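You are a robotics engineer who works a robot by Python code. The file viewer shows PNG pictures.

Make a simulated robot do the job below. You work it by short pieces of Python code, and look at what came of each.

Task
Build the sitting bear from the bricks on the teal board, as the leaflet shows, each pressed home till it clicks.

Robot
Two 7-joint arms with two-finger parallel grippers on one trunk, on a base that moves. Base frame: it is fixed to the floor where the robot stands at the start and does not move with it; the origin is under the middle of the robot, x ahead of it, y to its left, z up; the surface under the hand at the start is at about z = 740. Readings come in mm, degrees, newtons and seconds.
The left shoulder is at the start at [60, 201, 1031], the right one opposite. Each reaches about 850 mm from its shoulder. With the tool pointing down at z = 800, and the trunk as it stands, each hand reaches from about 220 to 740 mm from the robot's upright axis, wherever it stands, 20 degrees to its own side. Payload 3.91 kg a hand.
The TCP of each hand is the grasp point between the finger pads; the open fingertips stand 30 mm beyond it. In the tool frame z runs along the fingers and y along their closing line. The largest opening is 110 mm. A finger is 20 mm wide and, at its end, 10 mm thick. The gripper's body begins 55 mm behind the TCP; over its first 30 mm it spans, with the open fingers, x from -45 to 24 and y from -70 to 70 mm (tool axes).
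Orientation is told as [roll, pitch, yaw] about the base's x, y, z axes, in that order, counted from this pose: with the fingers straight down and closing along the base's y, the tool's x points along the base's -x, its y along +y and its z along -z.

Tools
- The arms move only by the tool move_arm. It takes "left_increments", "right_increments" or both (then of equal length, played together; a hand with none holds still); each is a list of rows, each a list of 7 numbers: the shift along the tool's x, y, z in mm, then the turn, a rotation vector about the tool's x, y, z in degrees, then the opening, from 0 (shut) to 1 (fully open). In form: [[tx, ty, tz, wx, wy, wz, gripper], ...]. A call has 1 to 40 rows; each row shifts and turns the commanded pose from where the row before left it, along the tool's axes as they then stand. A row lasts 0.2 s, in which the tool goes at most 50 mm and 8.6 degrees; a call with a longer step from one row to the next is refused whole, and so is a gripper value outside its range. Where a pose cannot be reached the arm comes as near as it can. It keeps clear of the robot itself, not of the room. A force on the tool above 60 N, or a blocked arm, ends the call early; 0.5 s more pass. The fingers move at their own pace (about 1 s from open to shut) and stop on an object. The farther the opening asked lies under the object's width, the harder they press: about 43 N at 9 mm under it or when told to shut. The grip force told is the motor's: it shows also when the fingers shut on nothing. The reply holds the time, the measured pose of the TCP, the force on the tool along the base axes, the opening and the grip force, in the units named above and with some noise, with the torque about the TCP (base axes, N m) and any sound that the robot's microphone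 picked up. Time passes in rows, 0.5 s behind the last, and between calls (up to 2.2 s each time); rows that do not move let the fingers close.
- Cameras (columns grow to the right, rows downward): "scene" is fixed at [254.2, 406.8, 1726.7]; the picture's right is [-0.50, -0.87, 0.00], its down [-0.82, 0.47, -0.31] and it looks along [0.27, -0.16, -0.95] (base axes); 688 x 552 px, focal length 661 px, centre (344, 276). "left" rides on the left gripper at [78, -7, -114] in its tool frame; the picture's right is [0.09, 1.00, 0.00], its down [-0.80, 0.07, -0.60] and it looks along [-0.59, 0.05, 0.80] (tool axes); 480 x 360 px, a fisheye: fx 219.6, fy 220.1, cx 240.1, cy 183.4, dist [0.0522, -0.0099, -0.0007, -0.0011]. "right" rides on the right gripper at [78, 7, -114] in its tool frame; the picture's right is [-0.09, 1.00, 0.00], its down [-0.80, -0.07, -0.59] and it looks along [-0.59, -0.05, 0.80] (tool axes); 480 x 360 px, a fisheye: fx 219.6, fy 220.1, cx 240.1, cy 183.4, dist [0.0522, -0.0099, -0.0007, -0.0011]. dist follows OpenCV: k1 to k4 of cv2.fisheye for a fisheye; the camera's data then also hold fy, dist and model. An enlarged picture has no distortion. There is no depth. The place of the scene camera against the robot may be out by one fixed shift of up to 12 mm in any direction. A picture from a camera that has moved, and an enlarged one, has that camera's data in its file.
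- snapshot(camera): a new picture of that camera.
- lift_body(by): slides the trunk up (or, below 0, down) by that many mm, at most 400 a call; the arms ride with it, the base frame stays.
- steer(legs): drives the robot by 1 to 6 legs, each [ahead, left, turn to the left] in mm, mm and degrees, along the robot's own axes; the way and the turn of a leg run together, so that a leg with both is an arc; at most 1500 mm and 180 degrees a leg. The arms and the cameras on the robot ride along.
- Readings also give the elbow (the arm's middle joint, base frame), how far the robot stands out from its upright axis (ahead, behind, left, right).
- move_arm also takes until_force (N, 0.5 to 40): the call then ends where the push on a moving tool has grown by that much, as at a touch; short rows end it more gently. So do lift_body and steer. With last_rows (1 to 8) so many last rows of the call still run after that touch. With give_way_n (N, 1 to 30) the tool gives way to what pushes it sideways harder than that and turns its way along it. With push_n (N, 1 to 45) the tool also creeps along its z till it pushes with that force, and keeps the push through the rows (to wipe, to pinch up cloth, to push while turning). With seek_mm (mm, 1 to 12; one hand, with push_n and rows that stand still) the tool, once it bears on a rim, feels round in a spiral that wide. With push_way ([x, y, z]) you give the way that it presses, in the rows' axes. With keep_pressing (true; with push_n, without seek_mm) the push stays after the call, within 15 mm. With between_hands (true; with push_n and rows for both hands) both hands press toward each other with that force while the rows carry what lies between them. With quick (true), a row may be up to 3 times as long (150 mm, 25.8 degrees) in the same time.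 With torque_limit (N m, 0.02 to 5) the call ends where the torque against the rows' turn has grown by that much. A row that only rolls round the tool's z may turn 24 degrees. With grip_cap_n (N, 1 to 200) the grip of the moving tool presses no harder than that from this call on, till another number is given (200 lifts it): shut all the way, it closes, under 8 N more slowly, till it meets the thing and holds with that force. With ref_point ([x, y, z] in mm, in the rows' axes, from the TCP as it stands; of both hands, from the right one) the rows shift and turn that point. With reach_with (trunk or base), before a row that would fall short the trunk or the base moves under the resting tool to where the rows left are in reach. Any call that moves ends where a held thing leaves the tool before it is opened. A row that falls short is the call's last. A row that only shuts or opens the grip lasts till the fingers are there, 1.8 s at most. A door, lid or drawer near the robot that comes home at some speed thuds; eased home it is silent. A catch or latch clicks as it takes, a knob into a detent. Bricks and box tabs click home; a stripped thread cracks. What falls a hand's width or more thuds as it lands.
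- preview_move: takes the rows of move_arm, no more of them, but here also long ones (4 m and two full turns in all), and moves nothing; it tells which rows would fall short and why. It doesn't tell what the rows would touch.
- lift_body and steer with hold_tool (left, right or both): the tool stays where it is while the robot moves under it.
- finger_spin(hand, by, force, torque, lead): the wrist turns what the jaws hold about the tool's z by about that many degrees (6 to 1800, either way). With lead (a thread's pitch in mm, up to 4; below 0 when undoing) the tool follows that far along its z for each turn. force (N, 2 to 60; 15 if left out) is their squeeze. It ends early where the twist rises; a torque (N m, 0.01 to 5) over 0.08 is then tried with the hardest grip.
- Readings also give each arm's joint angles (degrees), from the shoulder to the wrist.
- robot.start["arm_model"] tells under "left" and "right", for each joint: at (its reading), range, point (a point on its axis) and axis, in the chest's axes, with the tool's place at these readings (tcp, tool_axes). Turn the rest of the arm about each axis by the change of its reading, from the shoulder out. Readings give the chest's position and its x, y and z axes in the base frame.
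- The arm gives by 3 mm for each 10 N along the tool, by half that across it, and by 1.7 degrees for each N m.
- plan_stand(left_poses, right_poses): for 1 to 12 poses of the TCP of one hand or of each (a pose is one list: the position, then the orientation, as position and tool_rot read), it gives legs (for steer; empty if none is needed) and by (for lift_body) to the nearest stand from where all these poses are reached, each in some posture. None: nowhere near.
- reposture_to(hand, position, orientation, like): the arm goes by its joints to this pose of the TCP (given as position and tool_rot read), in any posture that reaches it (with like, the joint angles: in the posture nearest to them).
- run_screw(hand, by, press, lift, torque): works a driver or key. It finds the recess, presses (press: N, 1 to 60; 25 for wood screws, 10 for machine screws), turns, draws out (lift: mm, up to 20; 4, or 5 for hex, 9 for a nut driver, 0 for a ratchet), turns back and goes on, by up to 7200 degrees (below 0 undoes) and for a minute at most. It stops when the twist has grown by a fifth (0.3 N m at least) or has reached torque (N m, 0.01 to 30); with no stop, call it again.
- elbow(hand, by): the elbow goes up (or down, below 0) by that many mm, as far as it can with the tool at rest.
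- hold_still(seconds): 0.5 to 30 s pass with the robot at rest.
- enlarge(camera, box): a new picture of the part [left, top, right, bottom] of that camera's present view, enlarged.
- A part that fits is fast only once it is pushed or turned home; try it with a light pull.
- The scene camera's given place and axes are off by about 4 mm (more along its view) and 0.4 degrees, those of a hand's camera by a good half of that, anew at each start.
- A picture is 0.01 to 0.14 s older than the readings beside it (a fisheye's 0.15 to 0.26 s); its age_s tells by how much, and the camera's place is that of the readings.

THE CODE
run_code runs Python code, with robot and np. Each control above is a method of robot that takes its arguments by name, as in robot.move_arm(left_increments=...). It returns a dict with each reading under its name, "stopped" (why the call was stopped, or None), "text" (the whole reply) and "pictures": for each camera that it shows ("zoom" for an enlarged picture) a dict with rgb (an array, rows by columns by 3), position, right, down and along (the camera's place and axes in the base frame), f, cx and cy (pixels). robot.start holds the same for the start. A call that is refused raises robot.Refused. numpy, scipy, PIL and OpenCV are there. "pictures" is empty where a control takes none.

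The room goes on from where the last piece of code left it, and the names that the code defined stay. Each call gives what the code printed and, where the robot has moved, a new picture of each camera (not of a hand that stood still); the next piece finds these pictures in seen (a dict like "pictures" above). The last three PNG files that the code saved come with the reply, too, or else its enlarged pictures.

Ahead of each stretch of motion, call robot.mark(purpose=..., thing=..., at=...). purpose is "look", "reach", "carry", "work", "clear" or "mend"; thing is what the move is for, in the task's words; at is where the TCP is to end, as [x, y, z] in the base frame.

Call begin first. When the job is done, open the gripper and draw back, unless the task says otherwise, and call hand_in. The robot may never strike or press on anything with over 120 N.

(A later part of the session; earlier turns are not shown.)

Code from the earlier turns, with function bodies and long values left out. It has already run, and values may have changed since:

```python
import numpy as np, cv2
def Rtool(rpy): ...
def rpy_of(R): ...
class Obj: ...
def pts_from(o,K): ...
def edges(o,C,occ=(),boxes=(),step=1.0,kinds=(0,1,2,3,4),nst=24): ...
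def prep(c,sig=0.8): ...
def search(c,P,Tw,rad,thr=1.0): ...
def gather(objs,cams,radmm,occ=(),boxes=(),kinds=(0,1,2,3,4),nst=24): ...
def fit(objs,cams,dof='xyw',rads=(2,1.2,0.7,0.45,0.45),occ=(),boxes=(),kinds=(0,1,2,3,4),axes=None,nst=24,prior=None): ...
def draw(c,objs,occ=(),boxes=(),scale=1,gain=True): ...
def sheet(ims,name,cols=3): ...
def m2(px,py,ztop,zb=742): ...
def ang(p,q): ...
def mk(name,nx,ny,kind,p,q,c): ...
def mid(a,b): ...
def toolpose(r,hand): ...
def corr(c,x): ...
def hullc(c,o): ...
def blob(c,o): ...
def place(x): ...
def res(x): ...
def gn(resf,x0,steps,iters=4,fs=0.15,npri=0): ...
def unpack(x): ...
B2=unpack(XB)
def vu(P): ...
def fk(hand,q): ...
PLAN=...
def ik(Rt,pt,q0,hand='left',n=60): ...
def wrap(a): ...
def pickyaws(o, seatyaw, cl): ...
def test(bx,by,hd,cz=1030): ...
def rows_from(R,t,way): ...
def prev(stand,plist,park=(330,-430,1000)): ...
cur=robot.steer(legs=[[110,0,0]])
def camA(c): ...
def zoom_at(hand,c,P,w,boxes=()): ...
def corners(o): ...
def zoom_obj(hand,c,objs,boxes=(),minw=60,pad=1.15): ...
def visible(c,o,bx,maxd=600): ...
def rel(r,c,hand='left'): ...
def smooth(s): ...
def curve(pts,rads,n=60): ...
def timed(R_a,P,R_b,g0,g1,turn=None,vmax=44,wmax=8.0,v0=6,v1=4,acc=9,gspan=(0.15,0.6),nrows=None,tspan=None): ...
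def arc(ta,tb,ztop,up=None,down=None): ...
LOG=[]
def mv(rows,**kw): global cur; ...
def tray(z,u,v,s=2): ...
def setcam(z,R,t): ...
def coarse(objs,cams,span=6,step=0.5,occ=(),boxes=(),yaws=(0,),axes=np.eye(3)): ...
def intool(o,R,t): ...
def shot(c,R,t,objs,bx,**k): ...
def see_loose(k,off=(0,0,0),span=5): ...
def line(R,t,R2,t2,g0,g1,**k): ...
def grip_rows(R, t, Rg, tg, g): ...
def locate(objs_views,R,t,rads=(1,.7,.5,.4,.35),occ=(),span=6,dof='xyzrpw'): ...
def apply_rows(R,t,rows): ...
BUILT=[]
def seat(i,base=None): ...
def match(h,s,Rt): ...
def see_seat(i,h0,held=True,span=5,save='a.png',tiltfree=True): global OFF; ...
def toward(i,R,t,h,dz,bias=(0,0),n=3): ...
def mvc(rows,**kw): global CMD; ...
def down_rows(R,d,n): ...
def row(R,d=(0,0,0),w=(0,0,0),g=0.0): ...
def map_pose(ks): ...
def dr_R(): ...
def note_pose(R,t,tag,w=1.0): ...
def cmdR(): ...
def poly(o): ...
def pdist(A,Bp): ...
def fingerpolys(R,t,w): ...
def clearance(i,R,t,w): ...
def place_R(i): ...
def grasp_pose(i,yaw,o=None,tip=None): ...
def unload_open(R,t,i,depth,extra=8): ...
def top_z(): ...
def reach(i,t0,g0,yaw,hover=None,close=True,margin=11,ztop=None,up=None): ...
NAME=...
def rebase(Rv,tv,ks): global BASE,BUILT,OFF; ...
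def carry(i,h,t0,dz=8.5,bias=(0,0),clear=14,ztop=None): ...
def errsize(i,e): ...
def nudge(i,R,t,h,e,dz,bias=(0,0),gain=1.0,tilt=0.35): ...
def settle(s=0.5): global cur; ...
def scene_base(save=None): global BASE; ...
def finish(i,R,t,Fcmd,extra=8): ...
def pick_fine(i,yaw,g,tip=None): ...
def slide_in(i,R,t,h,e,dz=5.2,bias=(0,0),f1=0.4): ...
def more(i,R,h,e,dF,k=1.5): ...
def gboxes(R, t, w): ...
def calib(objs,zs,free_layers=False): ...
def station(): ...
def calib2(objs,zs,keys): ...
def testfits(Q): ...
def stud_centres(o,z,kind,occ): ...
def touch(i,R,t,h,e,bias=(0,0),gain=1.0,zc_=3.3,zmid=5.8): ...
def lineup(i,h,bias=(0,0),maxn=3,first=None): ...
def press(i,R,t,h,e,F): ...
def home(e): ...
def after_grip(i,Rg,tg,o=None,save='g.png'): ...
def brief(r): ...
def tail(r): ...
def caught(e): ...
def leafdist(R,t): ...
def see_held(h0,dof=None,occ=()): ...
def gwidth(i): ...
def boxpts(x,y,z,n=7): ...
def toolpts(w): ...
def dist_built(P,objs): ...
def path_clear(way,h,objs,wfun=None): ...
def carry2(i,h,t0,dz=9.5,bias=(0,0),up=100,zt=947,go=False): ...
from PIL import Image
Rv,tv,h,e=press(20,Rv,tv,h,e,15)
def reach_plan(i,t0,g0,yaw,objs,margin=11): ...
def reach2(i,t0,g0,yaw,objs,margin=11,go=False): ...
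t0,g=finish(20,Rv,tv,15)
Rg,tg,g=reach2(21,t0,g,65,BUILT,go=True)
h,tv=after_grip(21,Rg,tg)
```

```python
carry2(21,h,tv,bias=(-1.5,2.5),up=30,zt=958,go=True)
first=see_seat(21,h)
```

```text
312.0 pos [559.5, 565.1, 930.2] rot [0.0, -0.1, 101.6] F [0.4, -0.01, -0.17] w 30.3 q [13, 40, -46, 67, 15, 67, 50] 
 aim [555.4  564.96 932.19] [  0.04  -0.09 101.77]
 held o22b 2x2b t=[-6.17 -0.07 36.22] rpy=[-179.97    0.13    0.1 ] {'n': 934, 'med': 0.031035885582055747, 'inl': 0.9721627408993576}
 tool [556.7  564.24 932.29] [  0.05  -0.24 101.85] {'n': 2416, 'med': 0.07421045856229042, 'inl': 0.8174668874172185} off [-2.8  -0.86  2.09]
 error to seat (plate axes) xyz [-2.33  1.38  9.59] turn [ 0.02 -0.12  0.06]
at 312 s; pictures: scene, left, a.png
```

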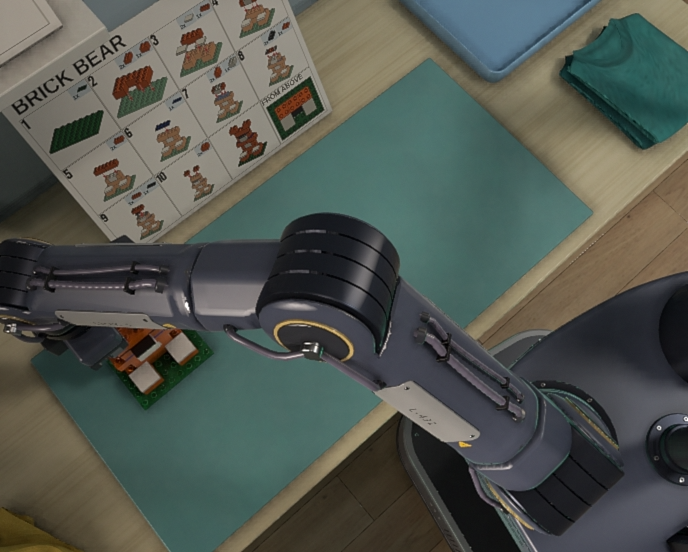

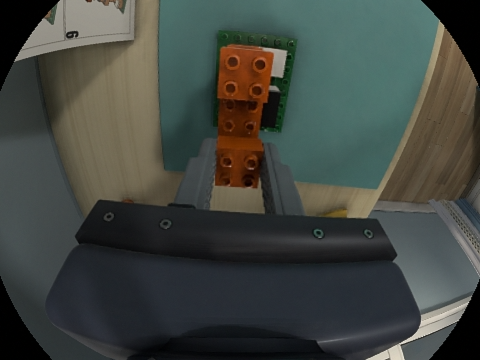

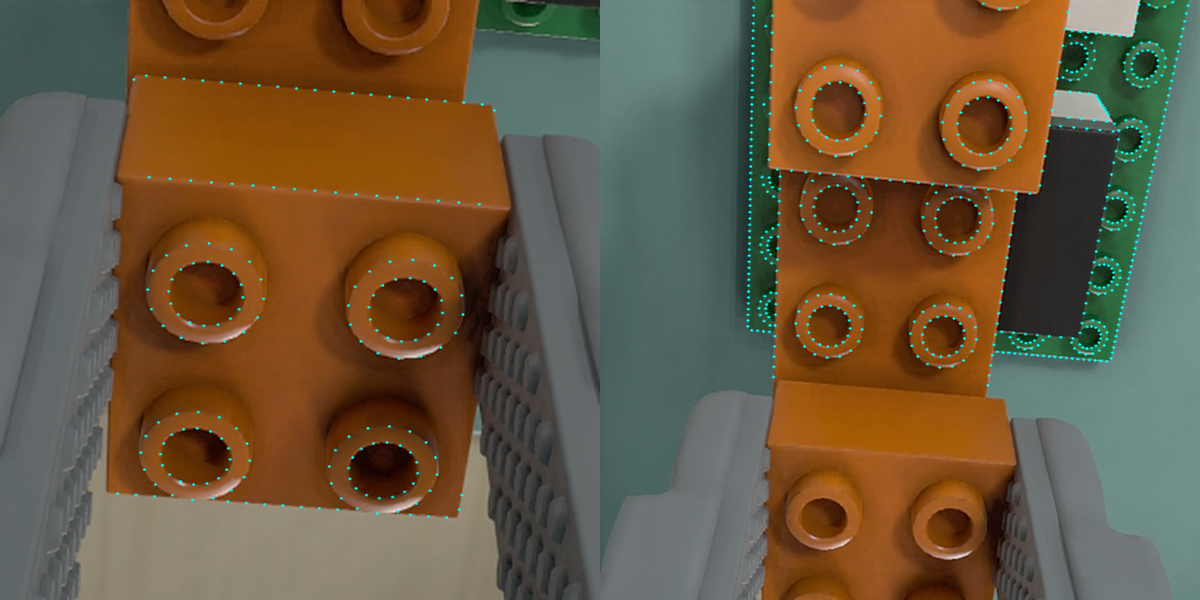

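```python
Rv,tv,h,e=lineup(21,first[2],first=first)
```

```text
313.1 pos [559.4, 568.1, 923.3] rot [0.0, -0.1, 101.6] F [-0.3, 0.58, 0.07] w 30.3 q [14, 41, -46, 66, 16, 67, 50] 
 held o22b 2x2b t=[-6.16 -0.07 36.23] rpy=[-179.99    0.14    0.09] {'n': 934, 'med': 0.03129224075726425, 'inl': 0.9775160599571735}
 tool [557.02 568.06 926.67] [ -0.01  -0.34 101.83] {'n': 2134, 'med': 0.07186426335155816, 'inl': 0.8500468603561387} off [-2.38 -0.04  3.37]
 error to seat (plate axes) xyz [1.4  0.26 3.98] turn [-0.02 -0.21  0.04]
314.2 pos [561.2, 567.9, 922.4] rot [0.0, -0.1, 101.6] F [-0.15, 0.33, 0.22] w 30.3 q [14, 41, -46, 66, 16, 67, 50] 
 held o22b 2x2b t=[-6.16 -0.07 36.22] rpy=[-179.98    0.14    0.1 ] {'n': 934, 'med': 0.030706028550350387, 'inl': 0.9753747323340471}
 tool [557.53 566.79 926.09] [  0.    -0.36 101.83] {'n': 2344, 'med': 0.07632145860367204, 'inl': 0.8353242320819113} off [-3.67 -1.11  3.69]
 error to seat (plate axes) xyz [0.07 0.02 3.41] turn [-0.02 -0.23  0.04]
 caught [-0.15, 0.33, 0.22]
at 314 s; pictures: scene, left, a.png
```

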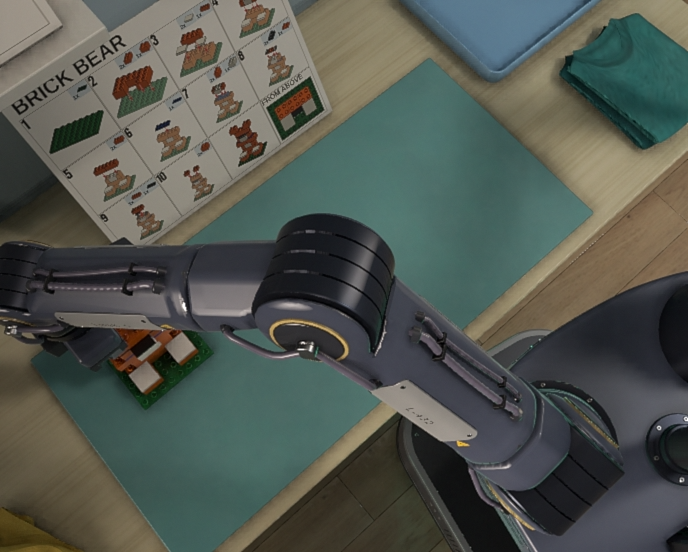

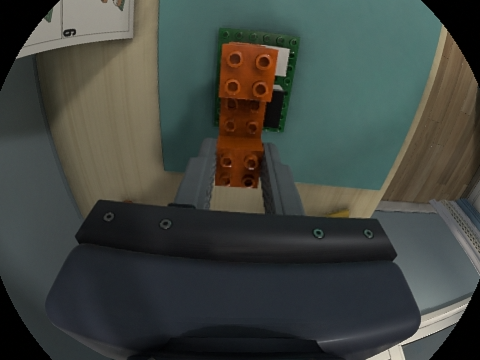

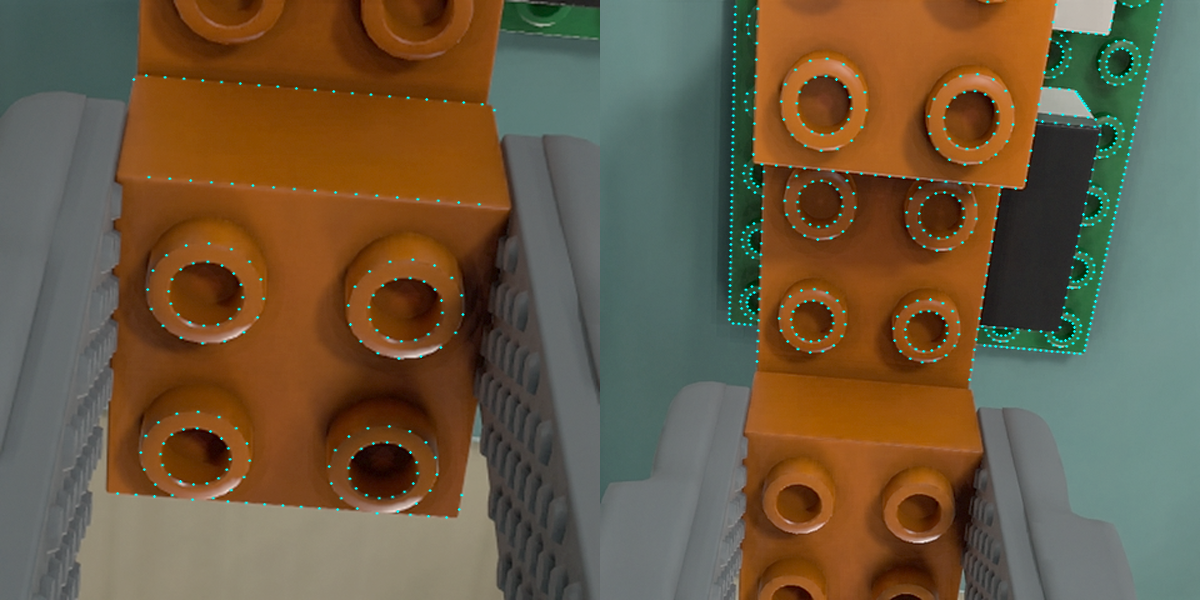

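```python
Rv,tv,h,e=press(21,Rv,tv,h,e,15); print(home(e))
```

```text
315.5 pos [559.8, 567.3, 919.5] rot [0.0, -0.1, 101.6] F [-2.72, -0.74, 14.78] w 30.3 q [14, 42, -45, 66, 16, 67, 50] 
  >> heard: click
 held o22b 2x2b t=[-6.27 -0.05 36.33] rpy=[-179.99    0.03    0.09] {'n': 934, 'med': 0.03210628650706626, 'inl': 0.9732334047109208}
 tool [557.6  566.76 922.36] [ -0.05  -0.44 101.82] {'n': 2279, 'med': 0.07708157785675211, 'inl': 0.8332602018429136} off [-2.2  -0.54  2.86]
 error to seat (plate axes) xyz [ 0.17 -0.06 -0.42] turn [-0.06 -0.4   0.03]
True
at 316 s; pictures: scene, left, a.png
```

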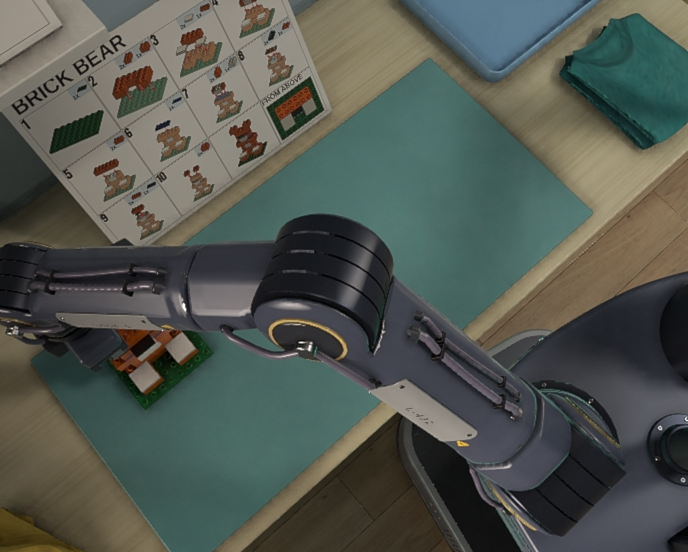

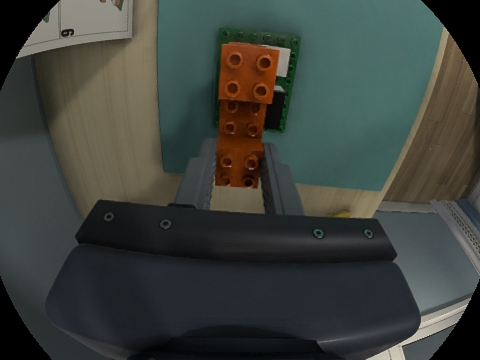

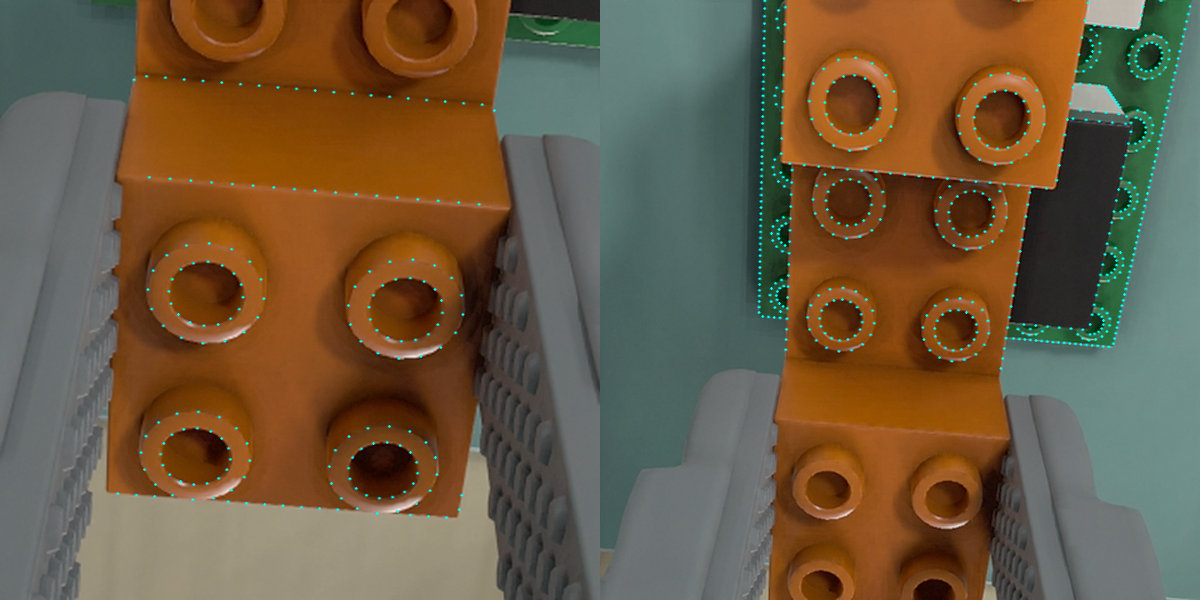

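```python
def way_out(t0,g0):
    R0_=cmdR(); te=np.array([415.,350.,1000.]); Re=Rtool([0,0,55])
    P=curve([t0,np.r_[t0[:2],985],te],[(35,70)])
    way=timed(R0_,P,Re,g0,1.0,turn=55-rpy_of(R0_)[2],tspan=(0.03,0.95),v1=4,gspan=(0.1,0.8))
    return R0_,way,te
R0_,way,te=way_out(tv,39.5/110)
objs=BUILT+[seat(21)]
path_clear(way,None,objs,lambda g:g*110)
cl=[min(dist_built(P@R.T+t,objs)[0] for P in toolpts(g*110).values()) for R,t,g in way]
assert min(cl)>3.5 and min(cl[2:])>20,cl
t0,g=finish(21,Rv,tv,15)
R0_,way,te=way_out(t0,g)
rows=rows_from(R0_,t0,way)+[[0,0,0,0,0,0,1.0]]*2
p=robot.preview_move(left_increments=rows)['text']; assert p=='every row is in reach',p
robot.mark(purpose='clear',thing='the finished bear',at=list(map(float,te)))
mv(rows); tail(cur)
scene_base('s.png')
```

```text
[558. 567. 933.] 102 {'fingers': (np.float64(4.0), 'o22b'), 'body': (np.float64(78.1), 'o22b'), 'cam': (np.float64(115.0), 'o22a')}
[558. 567. 951.] 102 {'fingers': (np.float64(12.1), 'o22b'), 'body': (np.float64(96.4), 'o22b'), 'cam': (np.float64(133.3), 'o22a')}
[551. 557. 973.] 101 {'fingers': (np.float64(34.1), 'o22b'), 'body': (np.float64(119.1), 'o22b'), 'cam': (np.float64(156.0), 'o22a')}
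[534. 530. 986.] 96 {'fingers': (np.float64(46.6), 'o22a'), 'body': (np.float64(131.5), 'o22a'), 'cam': (np.float64(168.5), 'o22a')}
[513. 499. 990.] 89 {'fingers': (np.float64(50.3), 'o22a'), 'body': (np.float64(135.3), 'o22a'), 'cam': (np.float64(173.6), 'o22a')}
[495. 471. 992.] 81 {'fingers': (np.float64(56.7), 'o22a'), 'body': (np.float64(137.2), 'o22a'), 'cam': (np.float64(184.4), 'o22a')}
[477. 444. 994.] 74 {'fingers': (np.float64(80.0), 'o22a'), 'body': (np.float64(141.3), 'o22a'), 'cam': (np.float64(201.5), 'o22a')}
[458. 415. 995.] 66 {'fingers': (np.float64(114.8), 'o22a'), 'body': (np.float64(155.4), 'o22a'), 'cam': (np.float64(224.7), 'o22a')}
[440. 389. 997.] 60 {'fingers': (np.float64(149.4), 'o22a'), 'body': (np.float64(176.1), 'o22a'), 'cam': (np.float64(249.2), 'o22a')}
[428. 369. 999.] 56 {'fingers': (np.float64(175.1), 'o22a'), 'body': (np.float64(193.6), 'o22a'), 'cam': (np.float64(268.6), 'o22a')}
[ 419.  356. 1000.] 55 {'fingers': (np.float64(191.1), 'o22a'), 'body': (np.float64(205.5), 'o22a'), 'cam': (np.float64(281.3), 'o22a')}
[ 415.  350. 1000.] 55 {'fingers': (np.float64(198.1), 'o22a'), 'body': (np.float64(211.0), 'o22a'), 'cam': (np.float64(287.1), 'o22a')}
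316.5 pos [559.5, 566.8, 919.3] rot [-0.1, 0.0, 101.6] F [0.9, -1.2, 0.5] w 39.2 q [14, 41, -45, 67, 16, 66, 50] 
319.4 pos [417.5, 349.9, 997.2] rot [-0.1, -0.3, 54.8] F [-0.03, -0.08, -0.29] w 109.7 q [-27, -6, -42, 118, -26, 64, 52] 
 scene: plate base 8x6p t=[547.54 538.41 752.1 ] rpy=[  0.     0.   101.63] {'n': 3506, 'med': 0.1415181168361519, 'inl': 0.6722760981175129} shift [ 0.4  -0.01  0.  ]
at 319 s; pictures: scene, left, s.png
```

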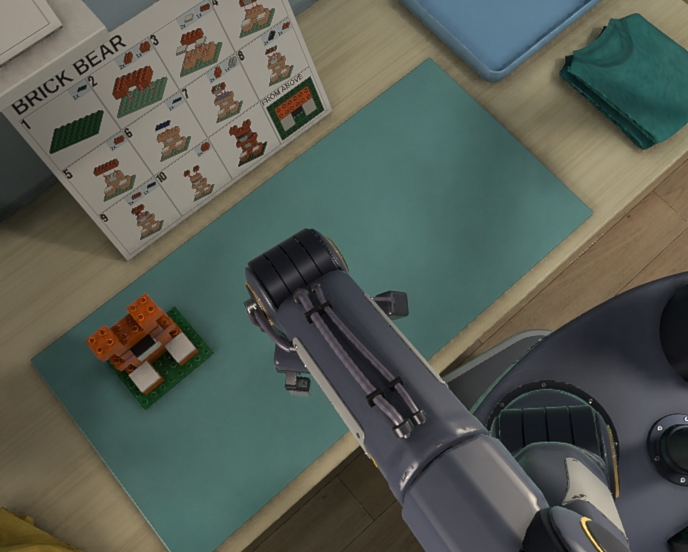

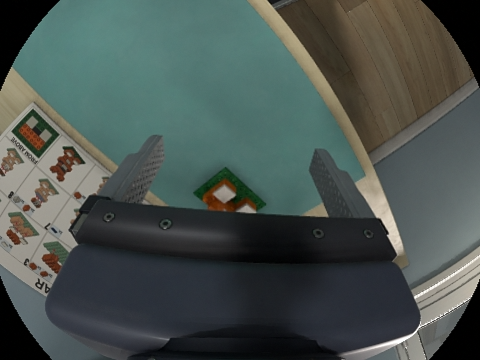

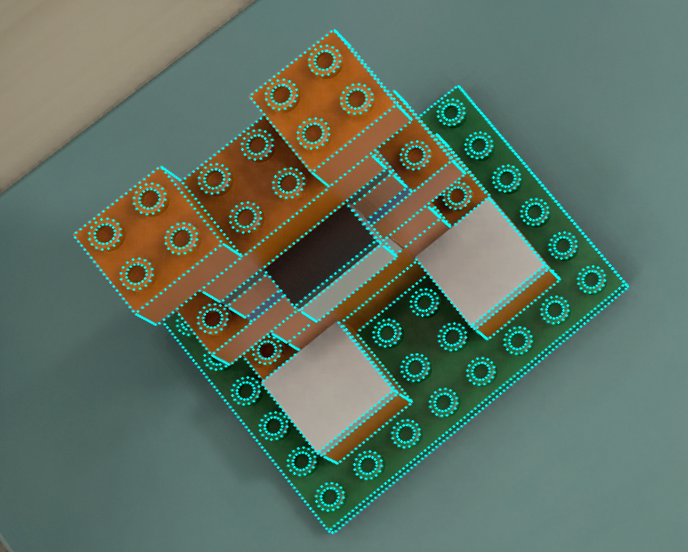

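```python
a=robot.enlarge(camera='scene',box=[70,285,230,415])['pictures']['zoom']['rgb']
Image.fromarray(a).save('f1.png')
b=robot.enlarge(camera='left',box=[185,155,275,222])['pictures']['zoom']['rgb']
Image.fromarray(b).save('f2.png')
r=robot.snapshot(camera='right'); Image.fromarray(r['pictures']['right']['rgb']).save('f3.png')
print(len(BUILT), sorted(set(B2)-{p[0] for p in PLAN}))
print(sum(1 for rows,kw,r in LOG if r.get('heard')=='click'), {r.get('heard') for rows,kw,r in LOG}, max(np.linalg.norm(r['left_wrist_force']) for rows,kw,r in LOG))
```

```text
22 ['base']
22 {None, 'click'} 35.25251764058845
at 319 s; pictures: f1.png, f2.png, f3.png
```

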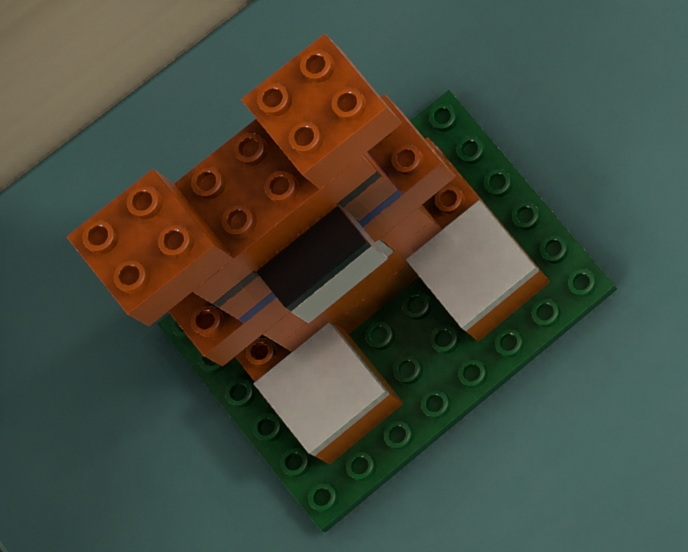

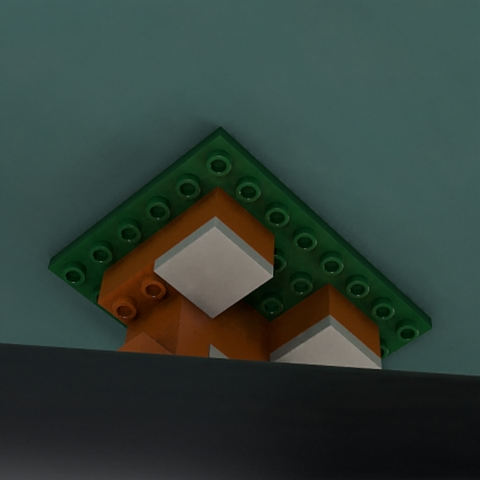

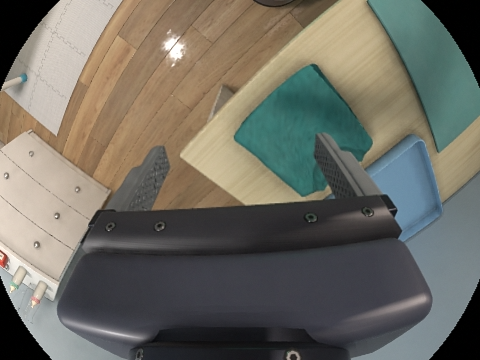

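Request:
hand_in()

```text
Handed in.
```

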